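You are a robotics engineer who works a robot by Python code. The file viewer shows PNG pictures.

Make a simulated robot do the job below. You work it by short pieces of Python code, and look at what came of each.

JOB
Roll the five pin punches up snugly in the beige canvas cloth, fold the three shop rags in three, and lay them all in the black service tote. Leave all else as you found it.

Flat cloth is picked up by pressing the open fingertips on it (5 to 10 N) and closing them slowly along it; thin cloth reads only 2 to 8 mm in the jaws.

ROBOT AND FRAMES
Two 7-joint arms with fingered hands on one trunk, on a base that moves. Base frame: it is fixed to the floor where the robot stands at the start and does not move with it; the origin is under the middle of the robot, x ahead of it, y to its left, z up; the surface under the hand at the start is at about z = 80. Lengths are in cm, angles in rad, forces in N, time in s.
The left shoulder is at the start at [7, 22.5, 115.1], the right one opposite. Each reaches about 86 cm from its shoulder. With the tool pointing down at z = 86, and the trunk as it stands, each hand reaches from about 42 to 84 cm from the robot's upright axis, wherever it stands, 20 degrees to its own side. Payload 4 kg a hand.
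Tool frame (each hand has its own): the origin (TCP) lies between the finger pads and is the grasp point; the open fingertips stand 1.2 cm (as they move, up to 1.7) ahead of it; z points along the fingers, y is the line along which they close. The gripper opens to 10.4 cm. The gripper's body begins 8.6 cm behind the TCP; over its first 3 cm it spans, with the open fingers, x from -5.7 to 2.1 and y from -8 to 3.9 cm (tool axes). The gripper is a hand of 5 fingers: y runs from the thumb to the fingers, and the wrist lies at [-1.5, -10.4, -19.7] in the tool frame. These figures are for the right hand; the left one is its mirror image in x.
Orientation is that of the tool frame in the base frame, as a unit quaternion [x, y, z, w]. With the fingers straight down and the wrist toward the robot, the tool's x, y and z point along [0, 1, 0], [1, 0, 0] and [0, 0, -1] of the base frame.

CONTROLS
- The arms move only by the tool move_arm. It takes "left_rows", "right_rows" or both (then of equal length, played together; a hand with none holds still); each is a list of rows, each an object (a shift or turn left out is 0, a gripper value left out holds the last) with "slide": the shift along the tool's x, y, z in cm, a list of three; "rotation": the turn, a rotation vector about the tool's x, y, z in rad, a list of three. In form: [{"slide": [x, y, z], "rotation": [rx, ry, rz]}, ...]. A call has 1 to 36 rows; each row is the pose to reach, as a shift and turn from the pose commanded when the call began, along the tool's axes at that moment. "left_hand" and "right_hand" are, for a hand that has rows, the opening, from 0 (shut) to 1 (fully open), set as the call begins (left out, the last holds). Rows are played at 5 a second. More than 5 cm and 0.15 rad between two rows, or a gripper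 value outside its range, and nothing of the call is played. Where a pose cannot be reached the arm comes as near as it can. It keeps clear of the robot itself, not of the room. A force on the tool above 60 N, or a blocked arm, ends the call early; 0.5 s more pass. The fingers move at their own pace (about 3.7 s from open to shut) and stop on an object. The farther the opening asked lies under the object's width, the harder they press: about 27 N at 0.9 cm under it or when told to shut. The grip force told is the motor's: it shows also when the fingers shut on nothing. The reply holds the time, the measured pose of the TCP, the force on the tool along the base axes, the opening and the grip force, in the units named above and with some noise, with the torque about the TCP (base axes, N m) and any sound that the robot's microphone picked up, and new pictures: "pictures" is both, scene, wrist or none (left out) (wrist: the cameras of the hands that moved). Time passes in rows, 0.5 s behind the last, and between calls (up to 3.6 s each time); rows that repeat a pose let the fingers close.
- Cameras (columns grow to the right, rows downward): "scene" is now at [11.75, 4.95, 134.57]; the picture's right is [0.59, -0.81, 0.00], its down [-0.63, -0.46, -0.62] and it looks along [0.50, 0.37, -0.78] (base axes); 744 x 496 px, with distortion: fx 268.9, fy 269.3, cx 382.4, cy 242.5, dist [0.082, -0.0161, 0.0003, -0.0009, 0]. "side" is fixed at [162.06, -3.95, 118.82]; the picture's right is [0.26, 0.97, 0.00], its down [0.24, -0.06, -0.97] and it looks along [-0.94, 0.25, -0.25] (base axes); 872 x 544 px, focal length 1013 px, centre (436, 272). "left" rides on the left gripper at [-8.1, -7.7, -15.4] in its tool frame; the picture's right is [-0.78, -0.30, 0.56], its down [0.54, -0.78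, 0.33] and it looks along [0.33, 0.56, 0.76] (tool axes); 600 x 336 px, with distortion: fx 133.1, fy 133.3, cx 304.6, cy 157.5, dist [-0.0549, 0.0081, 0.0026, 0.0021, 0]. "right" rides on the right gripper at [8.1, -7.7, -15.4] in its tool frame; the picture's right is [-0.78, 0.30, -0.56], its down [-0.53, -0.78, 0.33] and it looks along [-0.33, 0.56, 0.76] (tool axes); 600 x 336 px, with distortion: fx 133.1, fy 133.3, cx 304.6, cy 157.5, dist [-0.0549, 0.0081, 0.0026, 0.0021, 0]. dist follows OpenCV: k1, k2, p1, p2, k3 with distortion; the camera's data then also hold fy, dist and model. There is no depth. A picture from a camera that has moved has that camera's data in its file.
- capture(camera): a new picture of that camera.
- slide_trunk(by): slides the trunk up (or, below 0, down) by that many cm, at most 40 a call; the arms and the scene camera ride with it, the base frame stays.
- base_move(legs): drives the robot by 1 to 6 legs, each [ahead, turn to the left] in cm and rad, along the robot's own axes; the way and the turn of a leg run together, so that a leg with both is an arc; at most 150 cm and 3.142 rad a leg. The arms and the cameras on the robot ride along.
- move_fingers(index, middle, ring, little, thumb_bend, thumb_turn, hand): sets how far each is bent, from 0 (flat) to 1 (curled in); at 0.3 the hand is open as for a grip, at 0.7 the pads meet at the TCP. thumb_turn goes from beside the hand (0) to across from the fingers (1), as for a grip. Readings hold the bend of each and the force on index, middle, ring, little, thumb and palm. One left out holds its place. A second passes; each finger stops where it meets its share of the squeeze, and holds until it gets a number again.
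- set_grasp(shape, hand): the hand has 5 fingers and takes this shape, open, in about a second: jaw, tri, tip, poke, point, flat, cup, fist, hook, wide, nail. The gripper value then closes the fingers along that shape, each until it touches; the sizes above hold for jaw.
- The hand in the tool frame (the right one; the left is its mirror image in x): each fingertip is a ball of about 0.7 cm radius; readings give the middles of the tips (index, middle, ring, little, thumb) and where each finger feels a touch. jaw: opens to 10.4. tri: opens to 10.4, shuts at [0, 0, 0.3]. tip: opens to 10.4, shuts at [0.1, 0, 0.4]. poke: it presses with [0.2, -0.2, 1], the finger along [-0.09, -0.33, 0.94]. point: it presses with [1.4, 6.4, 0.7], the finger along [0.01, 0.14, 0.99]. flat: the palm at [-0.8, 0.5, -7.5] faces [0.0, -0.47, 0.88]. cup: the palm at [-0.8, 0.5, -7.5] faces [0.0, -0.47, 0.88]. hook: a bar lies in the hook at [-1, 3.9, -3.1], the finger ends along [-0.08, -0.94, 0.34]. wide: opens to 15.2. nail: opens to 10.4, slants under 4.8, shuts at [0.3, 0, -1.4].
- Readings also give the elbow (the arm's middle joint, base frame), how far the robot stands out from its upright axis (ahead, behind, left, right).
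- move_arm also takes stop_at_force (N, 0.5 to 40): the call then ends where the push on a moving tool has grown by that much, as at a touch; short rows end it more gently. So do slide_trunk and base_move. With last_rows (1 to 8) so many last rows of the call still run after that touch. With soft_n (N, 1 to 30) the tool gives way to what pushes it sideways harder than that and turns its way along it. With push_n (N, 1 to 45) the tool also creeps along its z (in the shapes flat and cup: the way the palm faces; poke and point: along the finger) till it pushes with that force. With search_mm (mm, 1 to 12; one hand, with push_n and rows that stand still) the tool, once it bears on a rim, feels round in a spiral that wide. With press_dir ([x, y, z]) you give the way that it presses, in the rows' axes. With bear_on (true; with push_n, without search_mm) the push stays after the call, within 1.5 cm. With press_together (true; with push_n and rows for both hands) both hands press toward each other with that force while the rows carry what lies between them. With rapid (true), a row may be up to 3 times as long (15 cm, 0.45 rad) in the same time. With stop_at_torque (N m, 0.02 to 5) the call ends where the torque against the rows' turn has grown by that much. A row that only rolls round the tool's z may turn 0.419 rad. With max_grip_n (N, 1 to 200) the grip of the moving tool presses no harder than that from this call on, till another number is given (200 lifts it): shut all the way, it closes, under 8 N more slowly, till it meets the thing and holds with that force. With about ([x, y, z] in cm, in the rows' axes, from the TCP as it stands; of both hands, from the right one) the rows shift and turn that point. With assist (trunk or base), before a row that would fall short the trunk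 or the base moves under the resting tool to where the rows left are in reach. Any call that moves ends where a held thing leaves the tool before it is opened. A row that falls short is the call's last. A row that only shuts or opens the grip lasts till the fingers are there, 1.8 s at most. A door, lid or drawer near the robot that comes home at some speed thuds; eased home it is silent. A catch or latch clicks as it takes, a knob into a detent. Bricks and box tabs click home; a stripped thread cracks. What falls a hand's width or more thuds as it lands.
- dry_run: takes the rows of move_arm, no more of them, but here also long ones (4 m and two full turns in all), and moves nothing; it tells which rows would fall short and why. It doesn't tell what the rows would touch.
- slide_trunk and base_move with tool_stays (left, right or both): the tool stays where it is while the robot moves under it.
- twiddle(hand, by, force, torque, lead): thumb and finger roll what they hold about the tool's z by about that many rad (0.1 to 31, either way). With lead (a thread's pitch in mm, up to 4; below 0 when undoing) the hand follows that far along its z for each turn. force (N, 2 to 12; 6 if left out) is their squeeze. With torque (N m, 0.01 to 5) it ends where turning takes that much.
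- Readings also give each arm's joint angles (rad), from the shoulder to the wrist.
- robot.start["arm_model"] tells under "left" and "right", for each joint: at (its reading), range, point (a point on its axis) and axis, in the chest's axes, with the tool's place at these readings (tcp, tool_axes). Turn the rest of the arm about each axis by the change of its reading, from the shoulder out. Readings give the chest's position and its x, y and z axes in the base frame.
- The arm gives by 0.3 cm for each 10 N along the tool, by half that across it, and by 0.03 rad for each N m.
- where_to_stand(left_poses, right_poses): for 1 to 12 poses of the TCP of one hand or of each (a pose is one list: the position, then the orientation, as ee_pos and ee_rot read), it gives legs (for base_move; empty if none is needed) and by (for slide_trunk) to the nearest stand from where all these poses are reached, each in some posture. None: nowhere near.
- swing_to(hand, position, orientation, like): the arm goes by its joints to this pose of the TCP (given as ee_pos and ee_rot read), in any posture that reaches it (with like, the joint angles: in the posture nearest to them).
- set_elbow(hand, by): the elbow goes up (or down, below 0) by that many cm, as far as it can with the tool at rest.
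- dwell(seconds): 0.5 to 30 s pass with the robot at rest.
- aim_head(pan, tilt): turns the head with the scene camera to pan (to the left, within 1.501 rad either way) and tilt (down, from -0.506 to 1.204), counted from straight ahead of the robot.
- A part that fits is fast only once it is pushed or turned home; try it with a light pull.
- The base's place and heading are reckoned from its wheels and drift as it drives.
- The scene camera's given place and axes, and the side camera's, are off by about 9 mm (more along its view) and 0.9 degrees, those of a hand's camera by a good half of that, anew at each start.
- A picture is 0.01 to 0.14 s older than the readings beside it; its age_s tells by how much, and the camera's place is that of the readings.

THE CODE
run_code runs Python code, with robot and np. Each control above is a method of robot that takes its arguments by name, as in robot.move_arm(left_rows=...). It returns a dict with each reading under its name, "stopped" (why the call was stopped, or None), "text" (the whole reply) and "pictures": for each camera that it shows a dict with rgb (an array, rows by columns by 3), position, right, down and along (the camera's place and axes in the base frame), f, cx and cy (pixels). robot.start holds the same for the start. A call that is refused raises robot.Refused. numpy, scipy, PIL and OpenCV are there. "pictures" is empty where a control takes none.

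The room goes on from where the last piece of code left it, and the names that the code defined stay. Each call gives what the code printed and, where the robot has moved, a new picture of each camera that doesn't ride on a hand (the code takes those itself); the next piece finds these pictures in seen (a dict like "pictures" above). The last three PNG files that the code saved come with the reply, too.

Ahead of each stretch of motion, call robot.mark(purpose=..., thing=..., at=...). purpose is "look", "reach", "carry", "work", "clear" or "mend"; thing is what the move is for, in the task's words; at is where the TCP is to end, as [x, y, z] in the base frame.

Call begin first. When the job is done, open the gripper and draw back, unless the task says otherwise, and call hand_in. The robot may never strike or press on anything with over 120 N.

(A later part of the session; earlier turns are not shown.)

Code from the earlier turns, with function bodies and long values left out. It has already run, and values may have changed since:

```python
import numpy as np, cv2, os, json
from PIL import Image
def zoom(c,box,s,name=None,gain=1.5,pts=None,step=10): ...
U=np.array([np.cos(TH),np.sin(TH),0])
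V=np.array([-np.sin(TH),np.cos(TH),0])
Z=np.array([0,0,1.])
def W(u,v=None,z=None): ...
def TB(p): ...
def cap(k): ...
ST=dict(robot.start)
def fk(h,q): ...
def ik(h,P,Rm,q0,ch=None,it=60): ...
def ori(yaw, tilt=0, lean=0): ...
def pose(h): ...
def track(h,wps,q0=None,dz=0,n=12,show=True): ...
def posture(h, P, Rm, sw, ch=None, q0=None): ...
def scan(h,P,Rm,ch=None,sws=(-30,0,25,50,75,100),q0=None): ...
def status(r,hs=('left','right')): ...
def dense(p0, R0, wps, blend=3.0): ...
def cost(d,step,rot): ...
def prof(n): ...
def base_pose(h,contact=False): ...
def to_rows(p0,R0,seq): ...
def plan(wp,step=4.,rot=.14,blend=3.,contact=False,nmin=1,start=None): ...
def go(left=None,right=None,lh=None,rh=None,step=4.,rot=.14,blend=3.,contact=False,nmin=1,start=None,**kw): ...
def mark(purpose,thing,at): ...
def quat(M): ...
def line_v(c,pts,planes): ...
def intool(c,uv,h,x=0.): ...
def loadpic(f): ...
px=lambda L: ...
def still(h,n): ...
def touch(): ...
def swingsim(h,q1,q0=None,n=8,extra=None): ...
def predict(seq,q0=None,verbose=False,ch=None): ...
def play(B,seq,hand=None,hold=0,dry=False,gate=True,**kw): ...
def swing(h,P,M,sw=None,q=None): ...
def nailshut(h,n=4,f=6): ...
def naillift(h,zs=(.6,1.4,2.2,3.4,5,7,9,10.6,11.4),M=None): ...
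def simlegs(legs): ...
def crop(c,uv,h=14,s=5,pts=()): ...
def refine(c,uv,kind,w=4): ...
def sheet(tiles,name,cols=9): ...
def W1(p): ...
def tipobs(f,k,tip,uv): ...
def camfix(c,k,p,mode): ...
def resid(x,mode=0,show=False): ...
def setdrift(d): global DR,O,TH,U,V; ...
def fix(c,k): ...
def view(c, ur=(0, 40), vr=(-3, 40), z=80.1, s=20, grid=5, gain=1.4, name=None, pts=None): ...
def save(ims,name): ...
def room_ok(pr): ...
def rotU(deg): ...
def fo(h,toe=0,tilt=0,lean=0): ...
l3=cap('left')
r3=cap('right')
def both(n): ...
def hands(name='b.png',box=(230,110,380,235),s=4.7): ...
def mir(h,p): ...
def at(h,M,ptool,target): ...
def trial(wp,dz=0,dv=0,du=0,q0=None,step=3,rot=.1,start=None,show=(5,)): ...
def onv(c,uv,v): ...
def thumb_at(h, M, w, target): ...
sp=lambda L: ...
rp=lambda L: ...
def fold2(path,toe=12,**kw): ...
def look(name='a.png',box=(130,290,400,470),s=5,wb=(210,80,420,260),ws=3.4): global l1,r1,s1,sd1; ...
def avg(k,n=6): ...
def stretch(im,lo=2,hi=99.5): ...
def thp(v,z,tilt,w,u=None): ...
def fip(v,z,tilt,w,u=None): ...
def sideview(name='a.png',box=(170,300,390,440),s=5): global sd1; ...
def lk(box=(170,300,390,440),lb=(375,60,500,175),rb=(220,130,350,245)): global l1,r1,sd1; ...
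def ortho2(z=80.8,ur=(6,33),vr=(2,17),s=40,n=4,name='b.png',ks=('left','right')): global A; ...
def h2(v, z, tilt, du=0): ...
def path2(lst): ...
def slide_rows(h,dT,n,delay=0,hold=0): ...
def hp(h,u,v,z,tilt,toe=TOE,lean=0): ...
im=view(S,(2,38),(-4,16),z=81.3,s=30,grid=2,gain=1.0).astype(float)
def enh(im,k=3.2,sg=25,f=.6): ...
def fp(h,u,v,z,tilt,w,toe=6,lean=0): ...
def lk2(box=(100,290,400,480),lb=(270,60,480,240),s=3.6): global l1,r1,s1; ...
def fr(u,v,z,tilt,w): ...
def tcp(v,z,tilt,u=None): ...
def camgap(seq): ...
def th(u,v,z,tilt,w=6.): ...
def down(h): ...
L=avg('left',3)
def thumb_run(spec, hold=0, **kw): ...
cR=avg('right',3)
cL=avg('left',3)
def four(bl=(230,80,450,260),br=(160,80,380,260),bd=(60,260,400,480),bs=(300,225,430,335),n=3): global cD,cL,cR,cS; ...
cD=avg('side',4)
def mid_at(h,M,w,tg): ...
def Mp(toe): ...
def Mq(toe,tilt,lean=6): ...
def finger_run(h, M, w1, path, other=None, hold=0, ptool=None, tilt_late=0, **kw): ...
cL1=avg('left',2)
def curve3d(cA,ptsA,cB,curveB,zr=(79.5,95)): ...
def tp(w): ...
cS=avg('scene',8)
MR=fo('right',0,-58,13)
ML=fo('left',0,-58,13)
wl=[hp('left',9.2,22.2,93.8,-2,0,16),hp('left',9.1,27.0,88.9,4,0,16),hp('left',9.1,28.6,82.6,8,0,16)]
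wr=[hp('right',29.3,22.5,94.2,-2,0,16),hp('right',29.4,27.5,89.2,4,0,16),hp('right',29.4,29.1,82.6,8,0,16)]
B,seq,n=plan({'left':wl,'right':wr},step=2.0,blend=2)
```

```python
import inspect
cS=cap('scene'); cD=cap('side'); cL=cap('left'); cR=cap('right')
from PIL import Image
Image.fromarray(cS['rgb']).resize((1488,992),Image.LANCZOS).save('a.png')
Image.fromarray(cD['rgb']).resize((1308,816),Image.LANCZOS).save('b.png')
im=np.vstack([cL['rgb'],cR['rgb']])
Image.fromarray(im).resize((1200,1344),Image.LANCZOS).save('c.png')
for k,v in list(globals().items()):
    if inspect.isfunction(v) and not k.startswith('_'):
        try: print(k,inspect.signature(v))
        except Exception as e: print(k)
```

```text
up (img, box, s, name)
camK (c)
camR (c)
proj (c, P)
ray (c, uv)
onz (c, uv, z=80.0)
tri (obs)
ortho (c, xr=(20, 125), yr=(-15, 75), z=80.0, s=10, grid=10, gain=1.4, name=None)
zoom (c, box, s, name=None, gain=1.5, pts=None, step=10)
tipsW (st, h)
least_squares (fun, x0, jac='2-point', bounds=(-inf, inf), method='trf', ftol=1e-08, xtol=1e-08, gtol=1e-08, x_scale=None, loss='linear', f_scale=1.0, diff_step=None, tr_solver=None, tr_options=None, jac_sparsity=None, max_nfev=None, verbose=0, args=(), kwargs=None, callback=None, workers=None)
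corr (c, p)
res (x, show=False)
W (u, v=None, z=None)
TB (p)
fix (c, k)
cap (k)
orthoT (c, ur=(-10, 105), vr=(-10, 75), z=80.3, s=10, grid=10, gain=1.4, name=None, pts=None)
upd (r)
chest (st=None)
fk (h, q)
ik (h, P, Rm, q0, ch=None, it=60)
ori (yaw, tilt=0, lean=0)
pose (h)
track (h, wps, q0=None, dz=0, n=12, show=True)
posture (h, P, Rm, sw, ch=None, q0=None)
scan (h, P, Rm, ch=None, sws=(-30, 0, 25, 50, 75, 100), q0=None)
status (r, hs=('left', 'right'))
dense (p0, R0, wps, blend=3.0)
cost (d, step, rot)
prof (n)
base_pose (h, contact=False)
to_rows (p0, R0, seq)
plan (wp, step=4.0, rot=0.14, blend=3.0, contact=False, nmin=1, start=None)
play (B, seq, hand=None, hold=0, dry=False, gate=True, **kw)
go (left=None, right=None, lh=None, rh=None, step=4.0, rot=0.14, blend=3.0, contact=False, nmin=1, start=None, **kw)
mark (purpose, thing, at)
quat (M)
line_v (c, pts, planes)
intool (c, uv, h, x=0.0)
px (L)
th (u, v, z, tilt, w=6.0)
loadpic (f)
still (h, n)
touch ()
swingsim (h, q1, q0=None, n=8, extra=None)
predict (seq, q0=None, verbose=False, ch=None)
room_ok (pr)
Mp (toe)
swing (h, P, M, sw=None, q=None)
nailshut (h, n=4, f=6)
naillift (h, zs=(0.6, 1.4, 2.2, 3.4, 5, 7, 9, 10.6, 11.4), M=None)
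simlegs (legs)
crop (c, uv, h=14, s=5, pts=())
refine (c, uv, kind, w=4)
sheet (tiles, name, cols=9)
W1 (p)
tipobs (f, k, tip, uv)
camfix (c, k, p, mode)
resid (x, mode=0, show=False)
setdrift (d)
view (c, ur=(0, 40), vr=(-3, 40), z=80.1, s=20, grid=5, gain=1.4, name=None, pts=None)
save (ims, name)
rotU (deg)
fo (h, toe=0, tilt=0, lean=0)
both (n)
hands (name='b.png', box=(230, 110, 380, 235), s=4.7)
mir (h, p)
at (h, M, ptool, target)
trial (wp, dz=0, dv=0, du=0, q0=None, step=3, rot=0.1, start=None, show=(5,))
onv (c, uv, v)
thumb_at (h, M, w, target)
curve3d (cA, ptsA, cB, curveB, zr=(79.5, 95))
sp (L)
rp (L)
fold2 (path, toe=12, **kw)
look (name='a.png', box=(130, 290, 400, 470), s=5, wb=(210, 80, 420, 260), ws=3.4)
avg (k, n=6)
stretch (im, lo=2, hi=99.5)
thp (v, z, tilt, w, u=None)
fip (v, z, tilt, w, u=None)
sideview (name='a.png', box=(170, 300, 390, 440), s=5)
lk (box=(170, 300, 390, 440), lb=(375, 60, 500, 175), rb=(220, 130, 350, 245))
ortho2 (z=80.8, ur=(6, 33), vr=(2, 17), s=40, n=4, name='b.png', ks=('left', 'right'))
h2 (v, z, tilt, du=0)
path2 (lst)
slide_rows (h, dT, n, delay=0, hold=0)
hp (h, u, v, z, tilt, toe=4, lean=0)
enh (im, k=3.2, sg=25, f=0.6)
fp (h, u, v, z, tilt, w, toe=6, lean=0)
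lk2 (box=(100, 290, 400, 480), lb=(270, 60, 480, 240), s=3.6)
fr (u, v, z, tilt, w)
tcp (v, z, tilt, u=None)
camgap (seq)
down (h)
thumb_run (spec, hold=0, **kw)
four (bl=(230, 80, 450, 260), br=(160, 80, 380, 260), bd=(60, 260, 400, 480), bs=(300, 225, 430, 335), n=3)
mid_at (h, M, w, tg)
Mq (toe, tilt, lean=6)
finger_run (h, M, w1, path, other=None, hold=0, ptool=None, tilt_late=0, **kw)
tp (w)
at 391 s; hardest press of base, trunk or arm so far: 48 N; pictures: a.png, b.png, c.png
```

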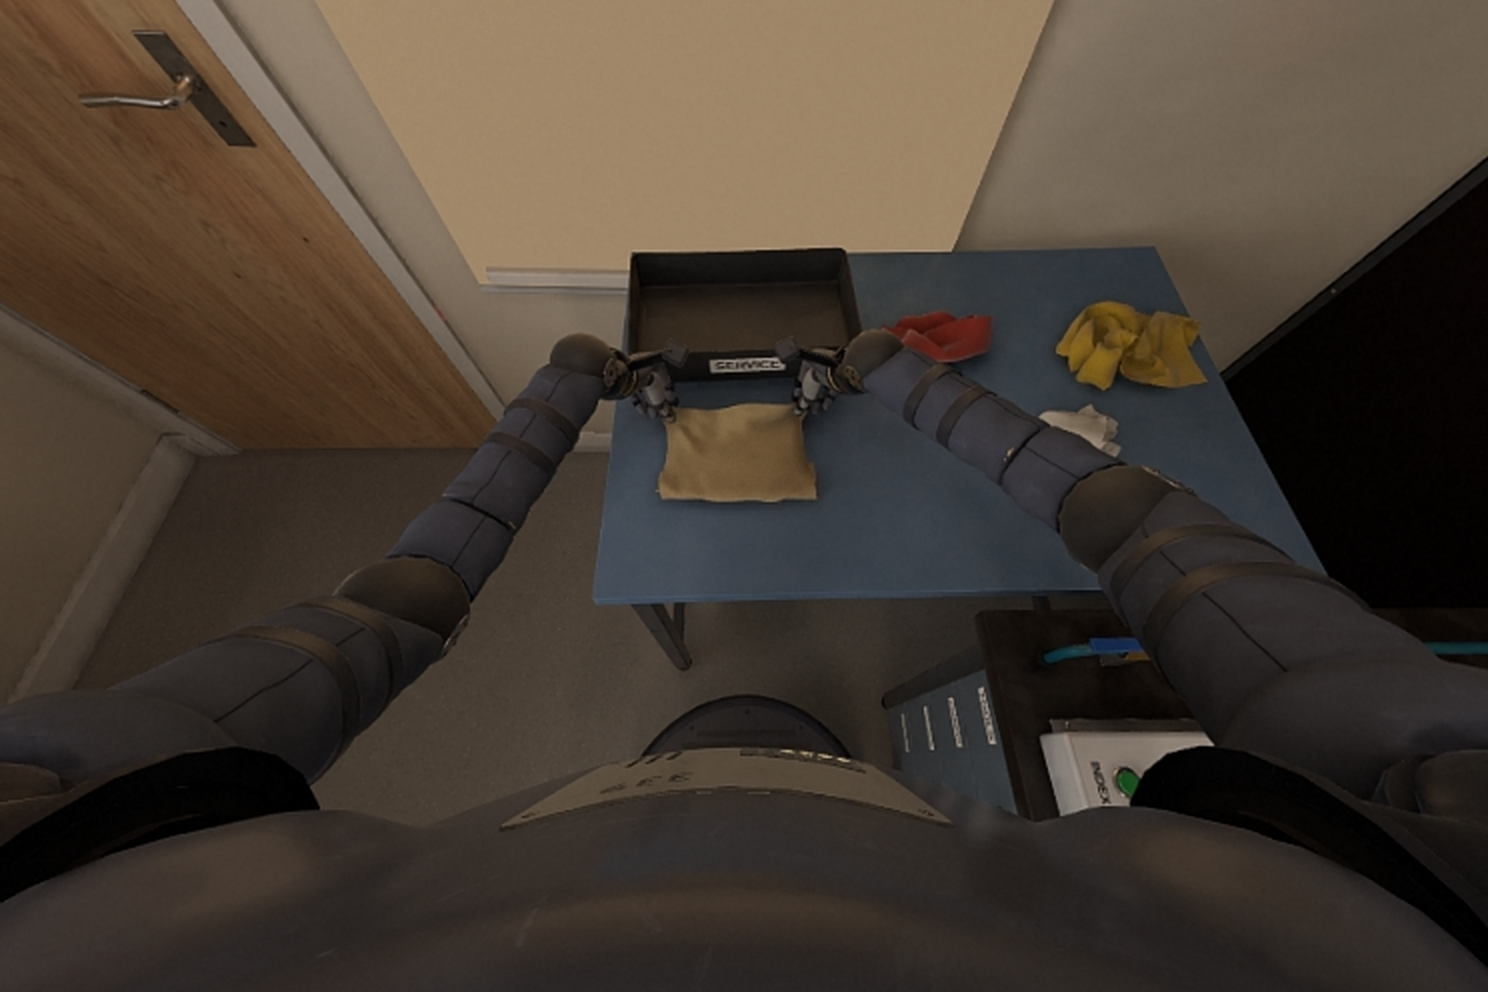

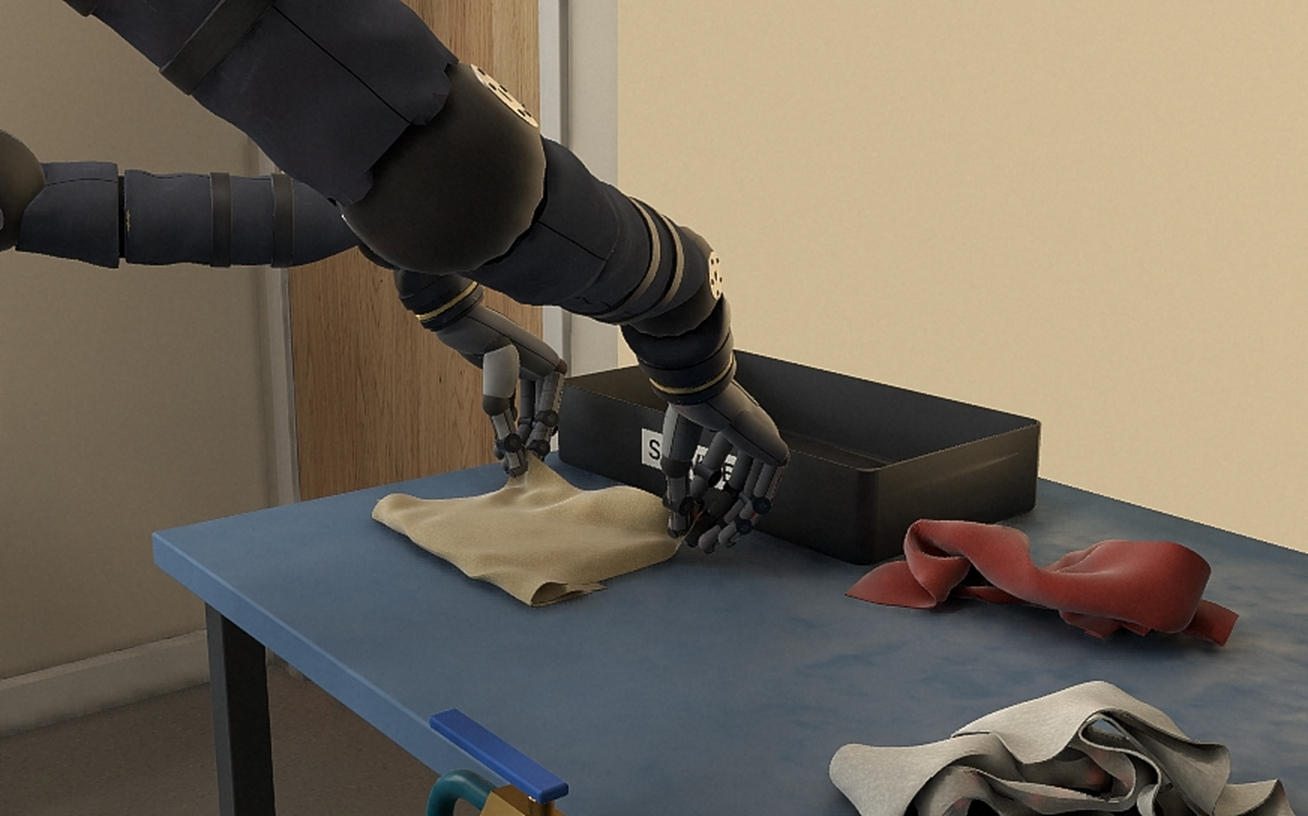

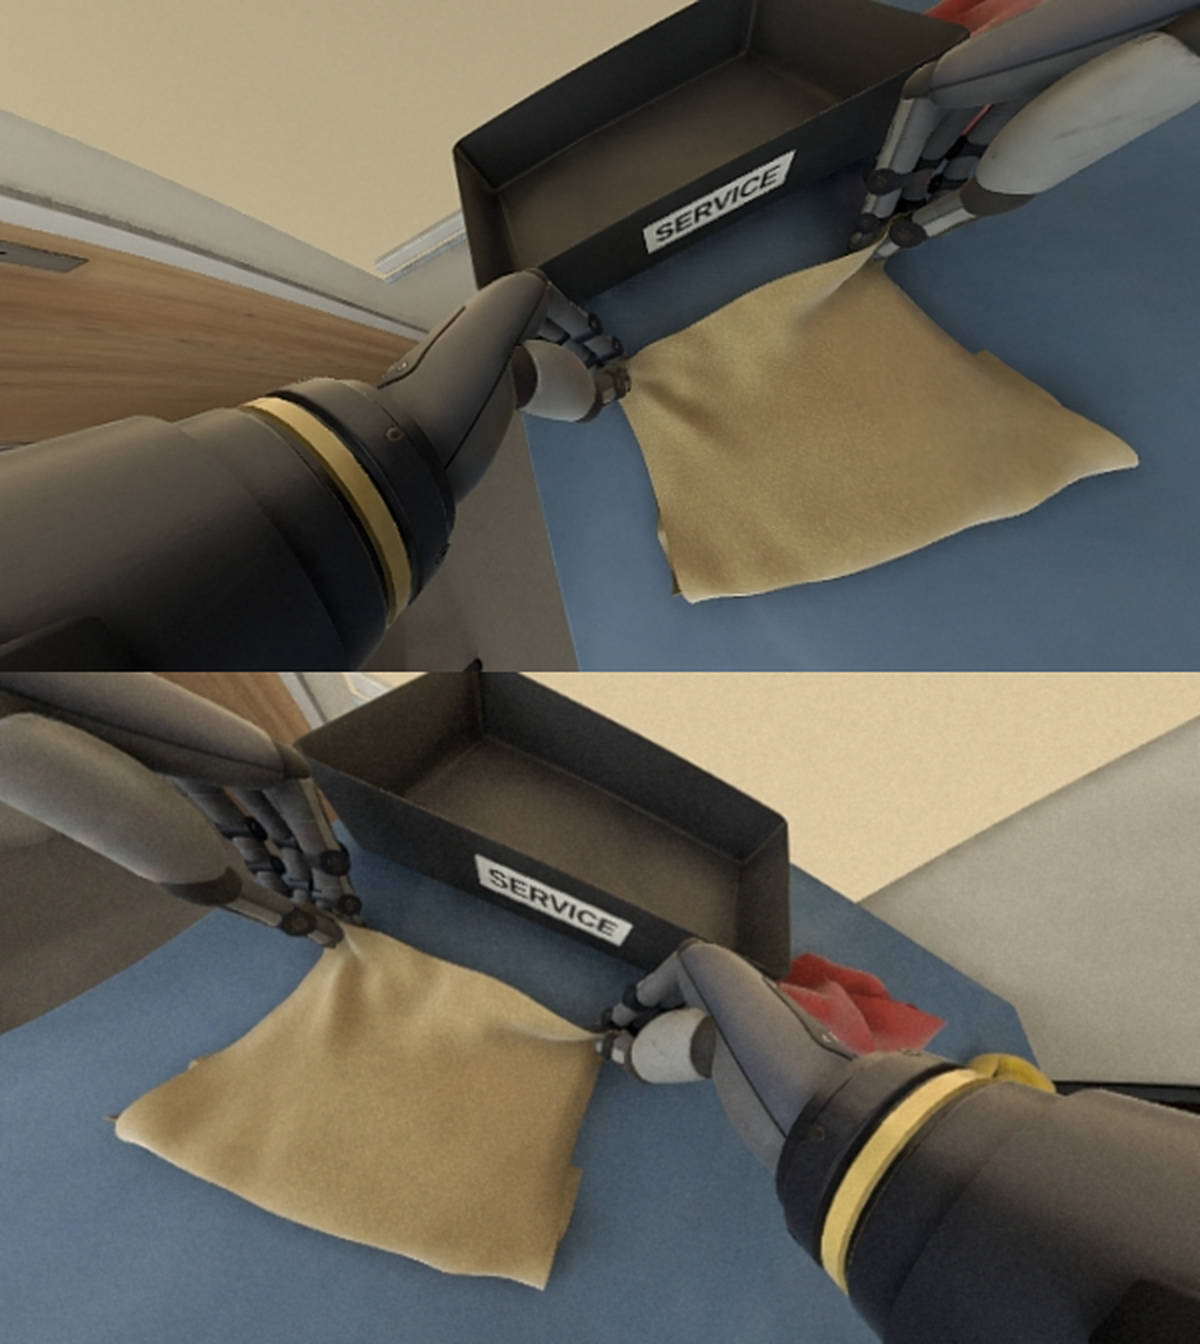

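```python
import os,time,glob
print(os.getcwd()); fs=sorted(glob.glob('*'),key=os.path.getmtime); print(len(fs)); print(fs[:80])
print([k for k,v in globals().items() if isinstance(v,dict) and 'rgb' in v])
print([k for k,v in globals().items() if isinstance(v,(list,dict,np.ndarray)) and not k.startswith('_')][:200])
print(ST.keys())
```

```text
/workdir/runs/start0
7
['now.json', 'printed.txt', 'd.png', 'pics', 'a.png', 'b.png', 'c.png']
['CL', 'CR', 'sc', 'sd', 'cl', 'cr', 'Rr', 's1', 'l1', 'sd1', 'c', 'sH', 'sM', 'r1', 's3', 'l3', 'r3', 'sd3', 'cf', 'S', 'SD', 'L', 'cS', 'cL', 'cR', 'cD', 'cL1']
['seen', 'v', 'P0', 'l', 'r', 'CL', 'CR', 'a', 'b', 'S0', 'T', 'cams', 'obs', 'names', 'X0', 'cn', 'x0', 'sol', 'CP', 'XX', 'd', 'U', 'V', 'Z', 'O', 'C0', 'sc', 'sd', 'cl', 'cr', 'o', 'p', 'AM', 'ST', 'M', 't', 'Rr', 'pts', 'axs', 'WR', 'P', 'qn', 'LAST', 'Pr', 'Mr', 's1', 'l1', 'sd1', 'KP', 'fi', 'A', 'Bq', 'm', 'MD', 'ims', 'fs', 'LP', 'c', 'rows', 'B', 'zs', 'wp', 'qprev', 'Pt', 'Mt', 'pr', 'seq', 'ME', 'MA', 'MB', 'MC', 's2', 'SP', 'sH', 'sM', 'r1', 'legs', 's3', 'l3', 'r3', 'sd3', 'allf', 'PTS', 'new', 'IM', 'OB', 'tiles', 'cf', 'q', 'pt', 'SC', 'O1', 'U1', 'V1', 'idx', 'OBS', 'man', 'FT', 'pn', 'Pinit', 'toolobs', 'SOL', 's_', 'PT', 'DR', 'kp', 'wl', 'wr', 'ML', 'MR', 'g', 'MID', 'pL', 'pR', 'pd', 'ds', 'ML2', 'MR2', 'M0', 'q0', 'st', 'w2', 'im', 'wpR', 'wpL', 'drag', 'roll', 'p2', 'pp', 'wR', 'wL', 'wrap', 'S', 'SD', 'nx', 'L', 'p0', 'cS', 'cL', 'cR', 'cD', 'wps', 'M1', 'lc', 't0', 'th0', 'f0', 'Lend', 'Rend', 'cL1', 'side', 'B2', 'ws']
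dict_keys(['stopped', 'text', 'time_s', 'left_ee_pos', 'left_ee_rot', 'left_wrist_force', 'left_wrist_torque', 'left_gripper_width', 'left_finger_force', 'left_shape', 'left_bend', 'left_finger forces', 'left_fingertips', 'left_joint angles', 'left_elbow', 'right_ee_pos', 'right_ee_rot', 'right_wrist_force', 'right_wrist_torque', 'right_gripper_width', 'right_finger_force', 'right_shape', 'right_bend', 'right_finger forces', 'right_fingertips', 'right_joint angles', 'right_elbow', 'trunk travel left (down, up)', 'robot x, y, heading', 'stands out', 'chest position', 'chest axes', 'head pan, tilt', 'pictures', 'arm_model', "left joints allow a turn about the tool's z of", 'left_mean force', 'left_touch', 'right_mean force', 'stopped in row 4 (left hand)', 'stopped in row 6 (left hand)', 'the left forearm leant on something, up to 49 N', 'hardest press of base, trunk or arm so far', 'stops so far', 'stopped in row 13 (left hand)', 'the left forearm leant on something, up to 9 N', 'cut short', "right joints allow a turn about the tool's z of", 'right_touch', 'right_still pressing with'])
at 391 s; hardest press of base, trunk or arm so far: 48 N; pictures: none, as the robot has not moved
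```

```python
fs=sorted(glob.glob('pics/*'),key=os.path.getmtime); print(len(fs)); print([os.path.basename(f) for f in fs[:12]]); print([os.path.basename(f) for f in fs[-12:]])
for k in ['cl','cr','l1','r1','l3','r3','cL1','L']:
    c_=globals()[k]; print(k,TB(c_['position']).round(1))
print(ST['left_fingertips'],ST['left_bend'],ST['right_bend'])
im=np.vstack([np.hstack([l3['rgb'],r3['rgb']]),np.hstack([cL1['rgb'],L['rgb']])])
Image.fromarray(im).save('a.png')
```

```text
1978
['738_right.png', '753_left.json', '220_scene.json', '001_scene.png', '273_left.json', '544_left.json', '595_side.png', '816_side.json', '257_scene.png', '609_left.json', '1056_side.json', '636_left.json']
['534_right.json', '488_right.png', '1080_scene.png', '930_scene.png', '510_side.png', '085_scene.json', '084_left.png', '933_scene.png', '835_right.png', '928_side.png', '961_scene.json', '671_scene.png']
cl [  5.5  55.  109.2]
cr [  8.5  19.4 118.5]
l1 [  2.3   3.4 104.4]
r1 [13.2  8.5 98.8]
l3 [  8.4  -1.1 120.8]
r3 [ 37.3  -0.1 122.8]
cL1 [  8.7  18.8 101.1]
L [  2.3   3.4 104.4]
[[-0.69, 0.19, 0.4], [0.98, -0.19, 0.32], [2.79, 0.0, 0.01], [4.18, 0.11, -1.24], [0.09, -0.94, 0.3]] [0.71, 0.72, 0.72, 0.72, 0.69, 1.0] [0.7, 0.71, 0.72, 0.72, 0.7, 1.0]
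Traceback (most recent call last):
  File "code175", line 6, in <module>
    Image.fromarray(im).save('a.png')
    ~~~~~~~~~~~~~~~^^^^
TypeError: Cannot handle this data type: (1, 1, 3), <f4
at 391 s; hardest press of base, trunk or arm so far: 48 N; pictures: none, as the robot has not moved
```

```python
import re
fl=sorted([f for f in fs if f.endswith('left.png')],key=lambda f:int(os.path.basename(f).split('_')[0]))
print(len(fl))
sel=fl[::max(1,len(fl)//40)][:40]
from PIL import ImageDraw
tiles=[]
for f in sel:
    im=Image.open(f).convert('RGB').resize((300,168)); d=ImageDraw.Draw(im); d.text((3,3),os.path.basename(f),fill=(255,255,0)); tiles.append(np.array(im))
while len(tiles)%5: tiles.append(np.zeros_like(tiles[0]))
Image.fromarray(np.vstack([np.hstack(tiles[i:i+5]) for i in range(0,len(tiles),5)])).save('a.png')
```

```text
217
at 391 s; hardest press of base, trunk or arm so far: 48 N; pictures: a.png
```

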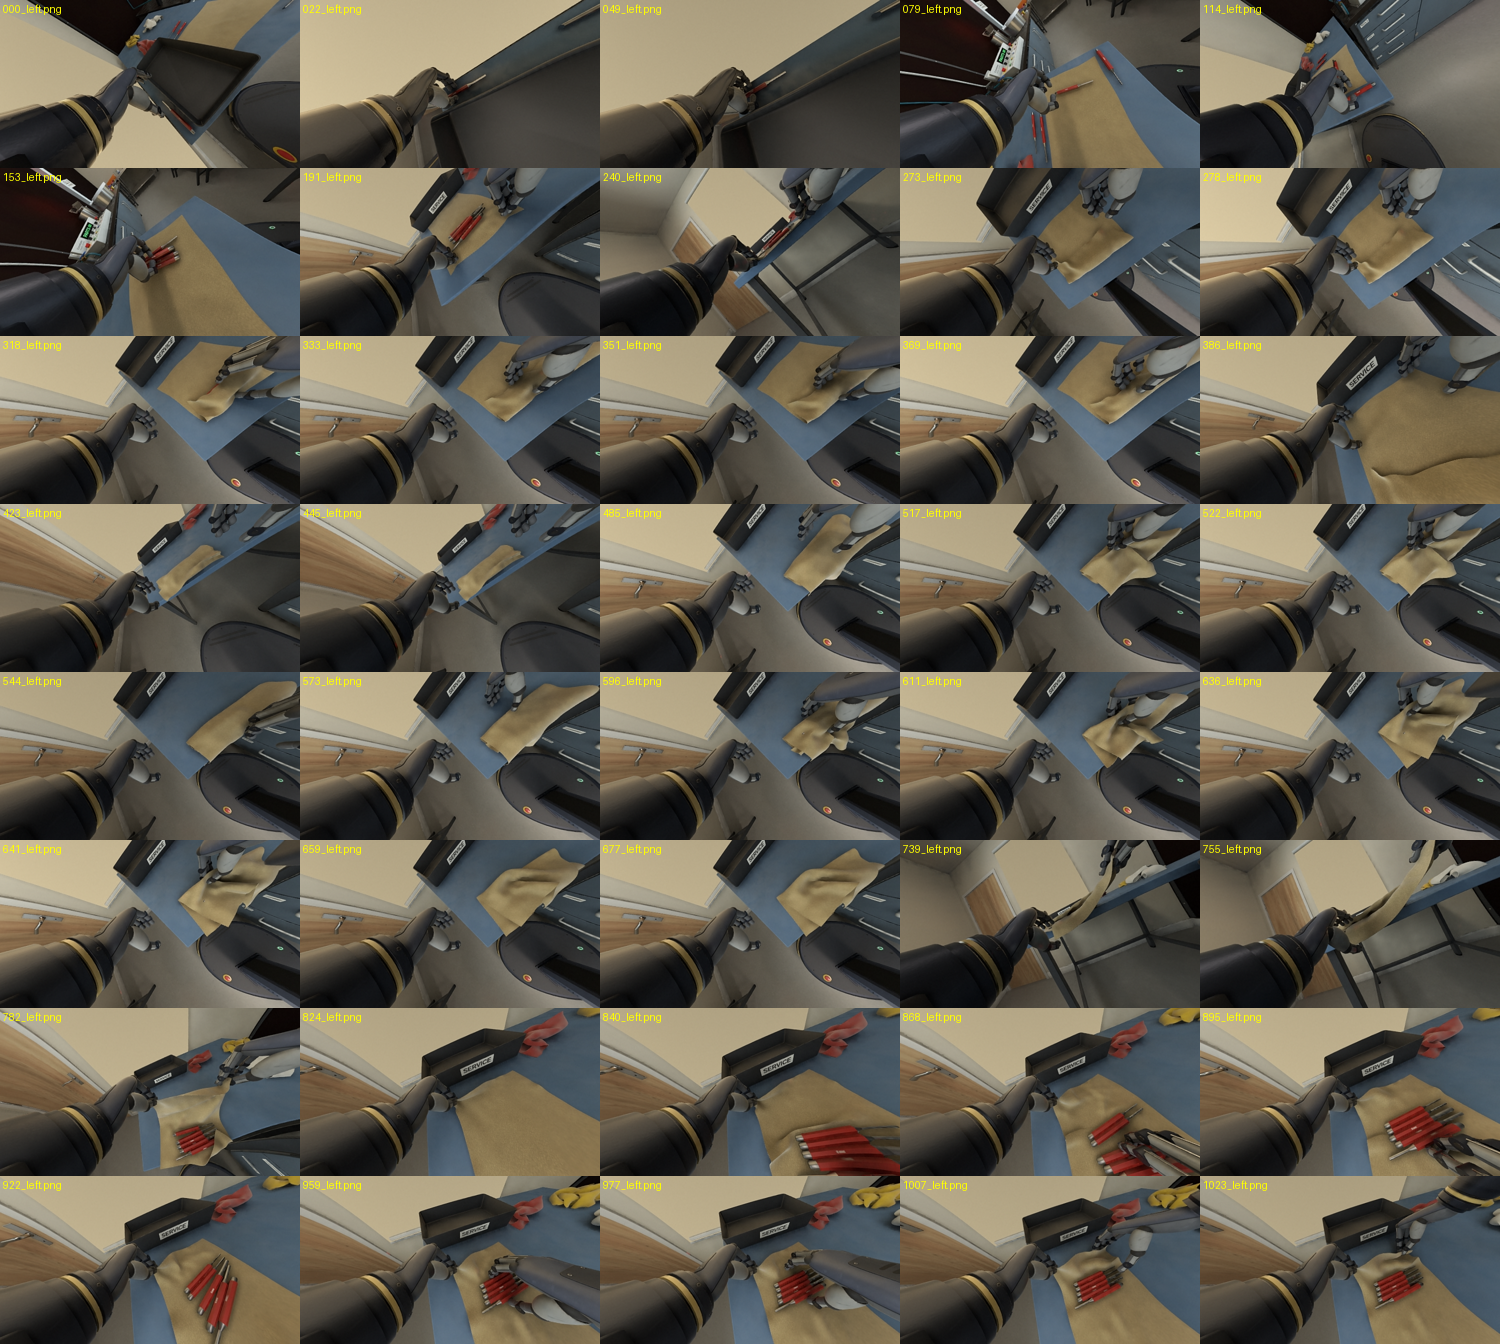

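```python
try:
    c_=fix(loadpic('pics/1023_left.png'),'left')
except Exception as e:
    print(e); c_=fix(loadpic('pics/1023_left'),'left')
view(c_,ur=(5,35),vr=(8,28),z=80.8,s=35,grid=5,name='a.png')
cD=avg('side',6)
zoom(cD,(290,200,560,400),5,name='b.png')
print(TB(cD['position']))
```

```text
'utf-8' codec can't decode byte 0x89 in position 0: invalid start byte
Traceback (most recent call last):
  File "code177", line 4, in <module>
    print(e); c_=fix(loadpic('pics/1023_left'),'left')
                     ~~~~~~~^^^^^^^^^^^^^^^^^^
  File "code21", line 4, in loadpic
    d=json.load(open(f)); d=d.get('camera',d) if isinstance(d.get('camera'),dict) else d
                ~~~~^^^
FileNotFoundError: [Errno 2] No such file or directory: 'pics/1023_left'
at 391 s; hardest press of base, trunk or arm so far: 48 N; pictures: none, as the robot has not moved
```

```python
c_=fix(loadpic('pics/1023_left.json'),'left')
view(c_,ur=(5,35),vr=(8,28),z=80.8,s=35,grid=5,name='a.png')
cD=avg('side',6)
zoom(cD,(290,200,560,400),5,name='b.png')
print(TB(cD['position']))
```

```text
[111.67  -38.576 118.621]
at 391 s; hardest press of base, trunk or arm so far: 48 N; pictures: a.png, b.png
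```

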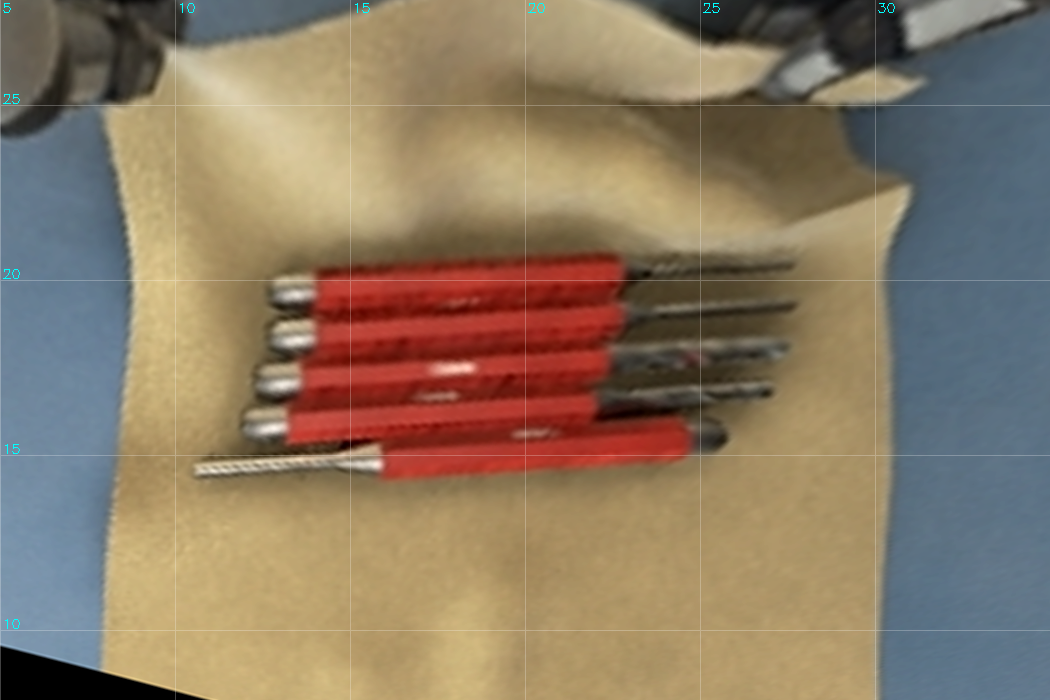

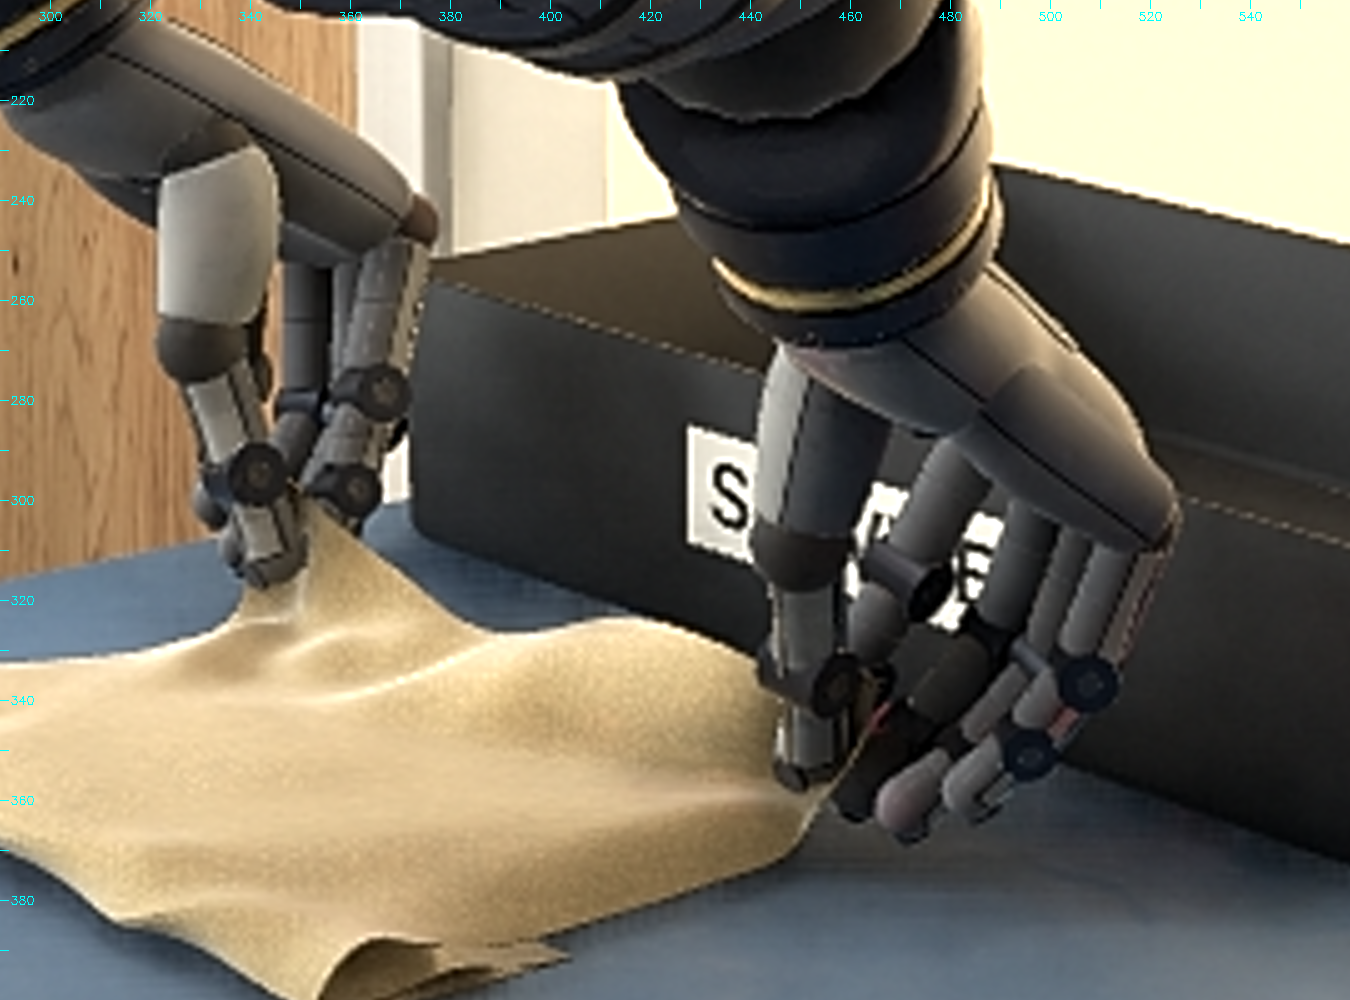

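```python
fd=sorted([f for f in fs if f.endswith('side.png')],key=lambda f:int(os.path.basename(f).split('_')[0]))
num=lambda f:int(os.path.basename(f).split('_')[0])
cand=[f for f in fd if 375<=num(f)<=690]
sel=[];last=None
for f in cand:
    a=np.array(Image.open(f).convert('RGB').crop((90,240,440,470))).astype(float)
    if last is None or np.abs(a-last).mean()>4.0: sel.append(f)
    last=a
print(len(cand),len(sel))
tiles=[]
for f in sel[:20]:
    im=Image.open(f).convert('RGB').crop((90,240,440,470)).resize((385,253)); im=Image.fromarray(np.clip(np.array(im)*1.3,0,255).astype(np.uint8)); d=ImageDraw.Draw(im); d.text((3,3),os.path.basename(f),fill=(255,0,0)); tiles.append(np.array(im))
while len(tiles)%4: tiles.append(np.zeros_like(tiles[0]))
Image.fromarray(np.vstack([np.hstack(tiles[i:i+4]) for i in range(0,len(tiles),4)])).save('a.png')
```

```text
82 22
at 391 s; hardest press of base, trunk or arm so far: 48 N; pictures: a.png
```

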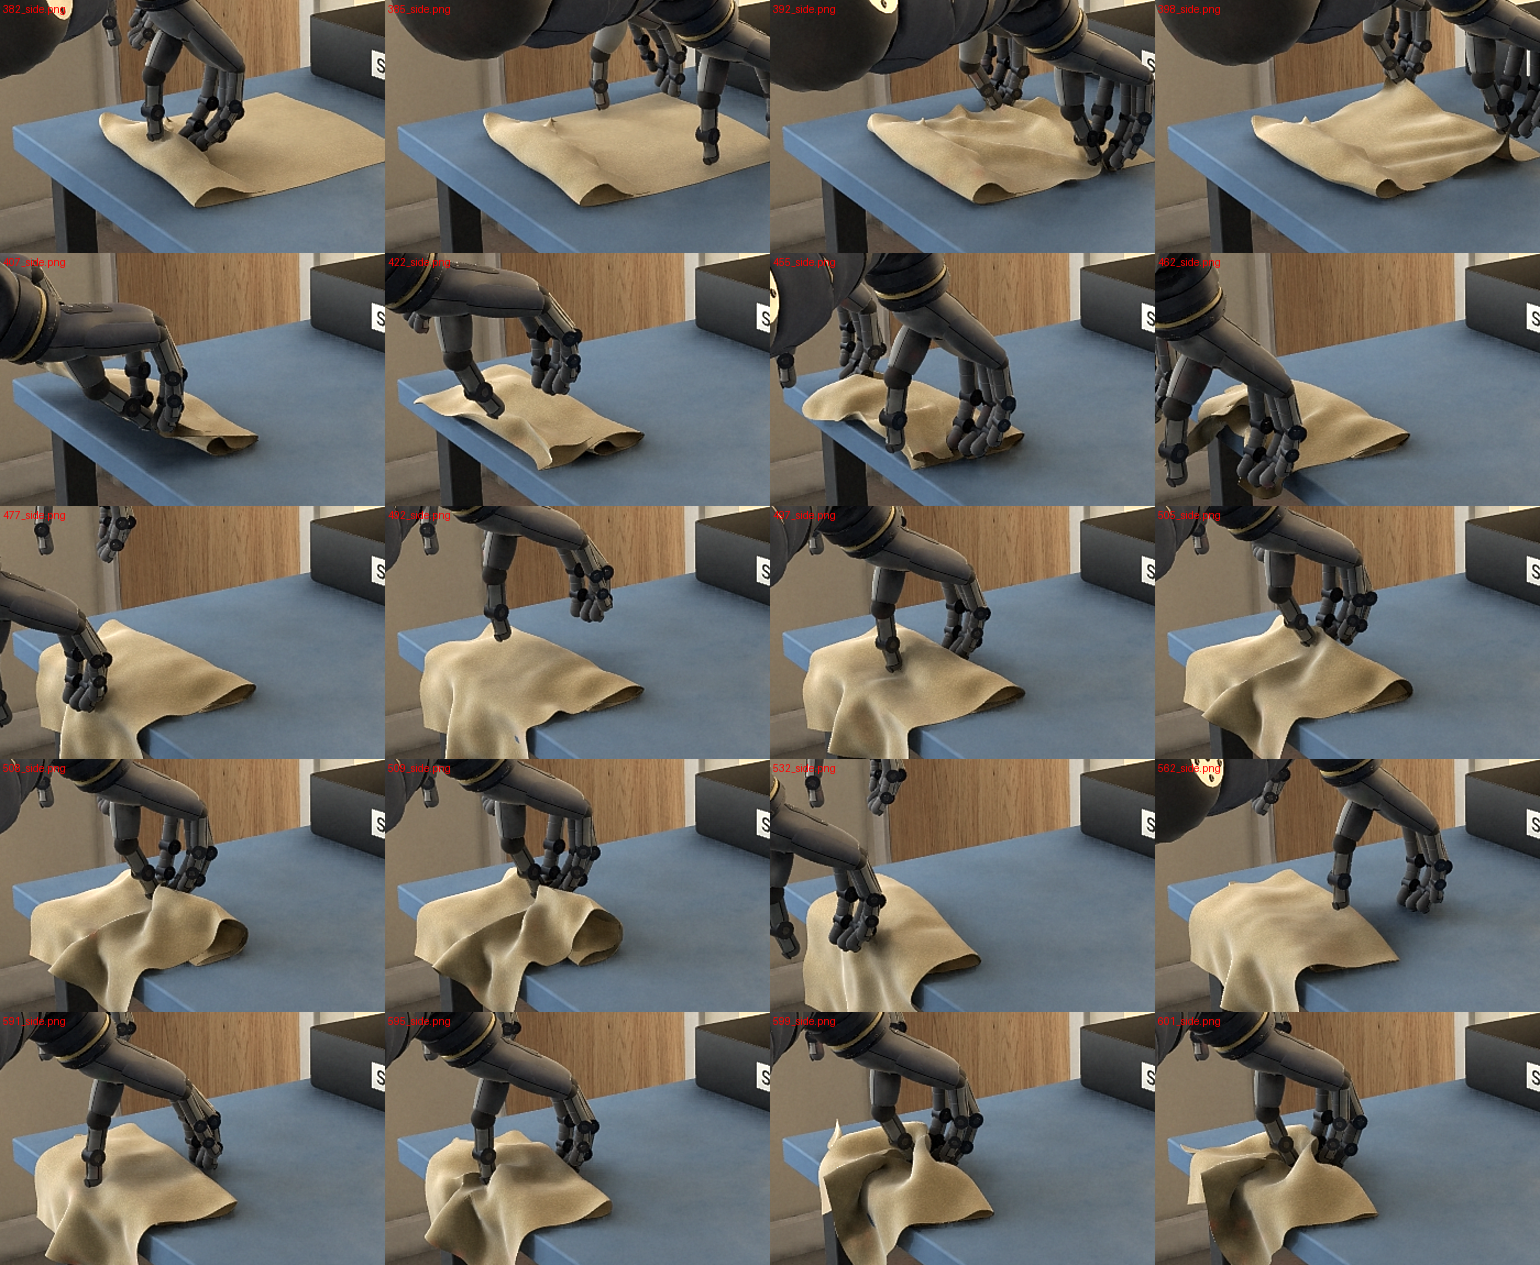

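```python
for w in (0,1,2,3,5,7,8,10.4):
    print(w,np.round(tp(w),2), end=' | ')
    M=fo('left',0,0,0); P=mid_at('left',M,w,(18,20,80.8)); print('mid',np.round(P if not isinstance(P,tuple) else TB(P[0]),2),end=' ')
    P=thumb_at('left',M,w,(18,20,80.8)); print('th',np.round(P if not isinstance(P,tuple) else TB(P[0]),2))
def TBd(d): return np.array([d@U,d@V,d@Z])
for a in [(0,0,0),(10,0,0),(0,-45,0),(0,-45,10),(10,-45,6)]:
    M=fo('left',*a); print(a,[TBd(M[:,i]).round(2) for i in range(3)])
print(ST['stands out'],TB(np.array(ST['chest position'])).round(1))
print(TB(np.array(ST['left_elbow'])).round(1),TB(np.array(ST['right_elbow'])).round(1))
```

```text
0 [-1.1   0.75  0.4 ] | mid [19.1  19.25 81.2 ] th [18.   20.75 81.07]
1 [-1.1   1.25  0.4 ] | mid [19.1  18.75 81.2 ] th [18.   21.25 81.07]
2 [-1.1   1.75  0.4 ] | mid [19.1  18.25 81.2 ] th [18.   21.75 81.07]
3 [-1.1   2.25  0.4 ] | mid [19.1  17.75 81.2 ] th [18.   22.25 81.07]
5 [-1.1   3.25  0.4 ] | mid [19.1  16.75 81.2 ] th [18.   23.25 81.07]
7 [-1.1   4.25  0.4 ] | mid [19.1  15.75 81.2 ] th [18.   24.25 81.07]
8 [-1.1   4.75  0.4 ] | mid [19.1  15.25 81.2 ] th [18.   24.75 81.07]
10.4 [-1.1   5.95  0.4 ] | mid [19.1  14.05 81.2 ] th [18.   25.95 81.07]
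(0, 0, 0) [array([-1.,  0.,  0.]), array([0., 1., 0.]), array([ 0.,  0., -1.])]
(10, 0, 0) [array([-0.98,  0.17,  0.  ]), array([0.17, 0.98, 0.  ]), array([ 0.,  0., -1.])]
(0, -45, 0) [array([-1.,  0.,  0.]), array([-0.  ,  0.71,  0.71]), array([-0.  ,  0.71, -0.71])]
(0, -45, 10) [array([-0.98,  0.12, -0.12]), array([-0.  ,  0.71,  0.71]), array([ 0.17,  0.7 , -0.7 ])]
(10, -45, 6) [array([-0.98,  0.2 ,  0.05]), array([0.17, 0.7 , 0.7 ]), array([ 0.1 ,  0.69, -0.72])]
[68.0, 27.0, 35.0, 39.0] [ 19.8 -33.1 134. ]
[ -7.6  -8.4 106.2] [ 51.5  -3.8 112.1]
at 391 s; hardest press of base, trunk or arm so far: 48 N; pictures: none, as the robot has not moved
```

```python
from scipy.spatial.transform import Rotation as Rot
def tipP(h,w): return np.array([1.1 if h=='left' else -1.1, 0.75+w/2, 0.4])
def fpose(h,w,u,v,z,toe,tilt,lean=6):
    M=fo(h,toe,tilt,lean); return (W(u,v,z)-M@tipP(h,w),M)
def drylong(h,wps):
    p0,R0=base_pose(h)
    rows=[{'slide':(R0.T@(P-p0)).tolist(),'rotation':Rot.from_matrix(R0.T@M).as_rotvec().tolist()} for P,M in wps]
    r=robot.dry_run(**{h+'_rows':rows}); return r['text']
for h,u,toe in (('left',17.7,0),('left',17.7,8),('left',13,0),('right',19.5,0),('right',30,0)):
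    wps=[fpose(h,8,u,24,86,toe,3),fpose(h,8,u,21.7,80.8,toe,3),fpose(h,8,u,15,80.8,toe,3),fpose(h,8,u,8.5,80.8,toe,0),fpose(h,6,u,5,80.8,toe,-30),fpose(h,3,u,2.3,80.8,toe,-45),fpose(h,1,u,0.5,80.8,toe,-50),fpose(h,1,u,-1,82,toe,-45)]
    print(h,u,toe,drylong(h,wps)[:400])
```

```text
left 17.7 0 every row is in reach
left fingertips at the last pose, as now bent (base frame): [[61.5, -4.0, 81.3], [60.0, -4.9, 81.0], [58.3, -5.5, 81.2], [57.2, -6.8, 82.0], [61.2, -5.1, 80.5]]
left 17.7 8 every row is in reach
left fingertips at the last pose, as now bent (base frame): [[61.4, -4.3, 81.1], [59.8, -5.0, 81.0], [58.1, -5.4, 81.3], [57.0, -6.5, 82.3], [60.9, -5.3, 80.4]]
left 13 0 every row is in reach
left fingertips at the last pose, as now bent (base frame): [[57.2, -5.9, 81.3], [55.6, -6.8, 80.9], [54.0, -7.4, 81.2], [52.9, -8.6, 82.0], [56.9, -6.9, 80.4]]
right 19.5 0 every row is in reach
right fingertips at the last pose, as now bent (base frame): [[59.9, -4.8, 81.4], [61.5, -4.0, 81.1], [63.2, -3.5, 81.2], [64.8, -3.5, 82.2], [60.7, -5.0, 80.9]]
right 30 0 every row is in reach
right fingertips at the last pose, as now bent (base frame): [[69.6, -0.7, 81.4], [71.2, 0.1, 81.1], [72.8, 0.6, 81.2], [74.5, 0.6, 82.2], [70.4, -0.9, 80.9]]
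at 391 s; hardest press of base, trunk or arm so far: 48 N; pictures: scene, side
```

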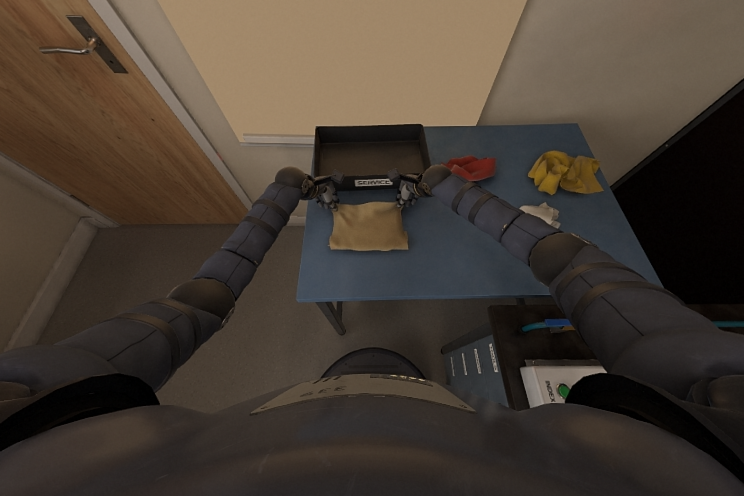

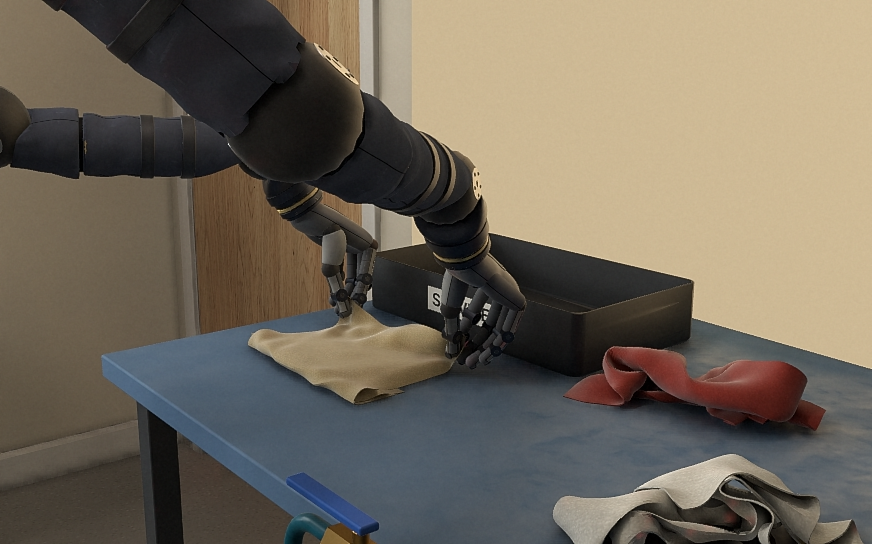

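```python
mark('reach','canvas roll with the punches',W(18.8,18,85))
pl,Ml=pose('left'); pr_,Mr_=pose('right')
wl=[(W(8.8,29.4,83.6),fo('left',0,8,16)),(W(9.5,29,88),fo('left',0,6,13)),fpose('left',8,17.7,23,86.0,0,3)]
wr=[(W(29.7,30.0,83.6),fo('right',0,8,16)),(W(32,29.5,88),fo('right',0,6,16)),(W(40,24,92),fo('right',10,0,14))]
B,seq,n=plan({'left':wl,'right':wr},step=2.2,rot=0.08)
for h in seq: seq[h]=[B[h]]*2+list(seq[h])
print(n,camgap(seq))
r=play(B,seq,{'left':8/10.4,'right':0.5},3)
four(bl=(230,80,450,260),br=(160,60,480,300),bd=(200,260,480,430))
```

```text
10 [13.209 13.209 13.703 13.854 13.524 13.1   13.054 13.132 13.303 13.564 13.816 13.969]
left T [18.76 18.28 86.76] w 7.92 gf 0.0 F [-0.6, -0.8, 1.4] ff [0.0, 0.1, 0.0, 0.1, 0.0, 0.0] el [ -7. -13. 104.] q [ 0.34  0.18 -0.78  1.61 -0.   -1.25  0.88]
right T [40.02 23.91 92.06] w 5.16 gf 0.0 F [-0.1, 0.2, -0.2] ff [0.0, 0.0, 0.1, 0.0, 0.0, 0.0] el [ 65. -10. 117.] q [ 0.74  0.8  -1.1   1.58  0.85 -0.74  0.66]
  | left joints allow a turn about the tool's z of: [2.793, -0.698] / right joints allow a turn about the tool's z of: [2.793, -1.92] / hardest press of base, trunk or arm so far: 48 N / stops so far: 1
at 395 s; hardest press of base, trunk or arm so far: 48 N; pictures: scene, side, a.png, b.png, c.png
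```

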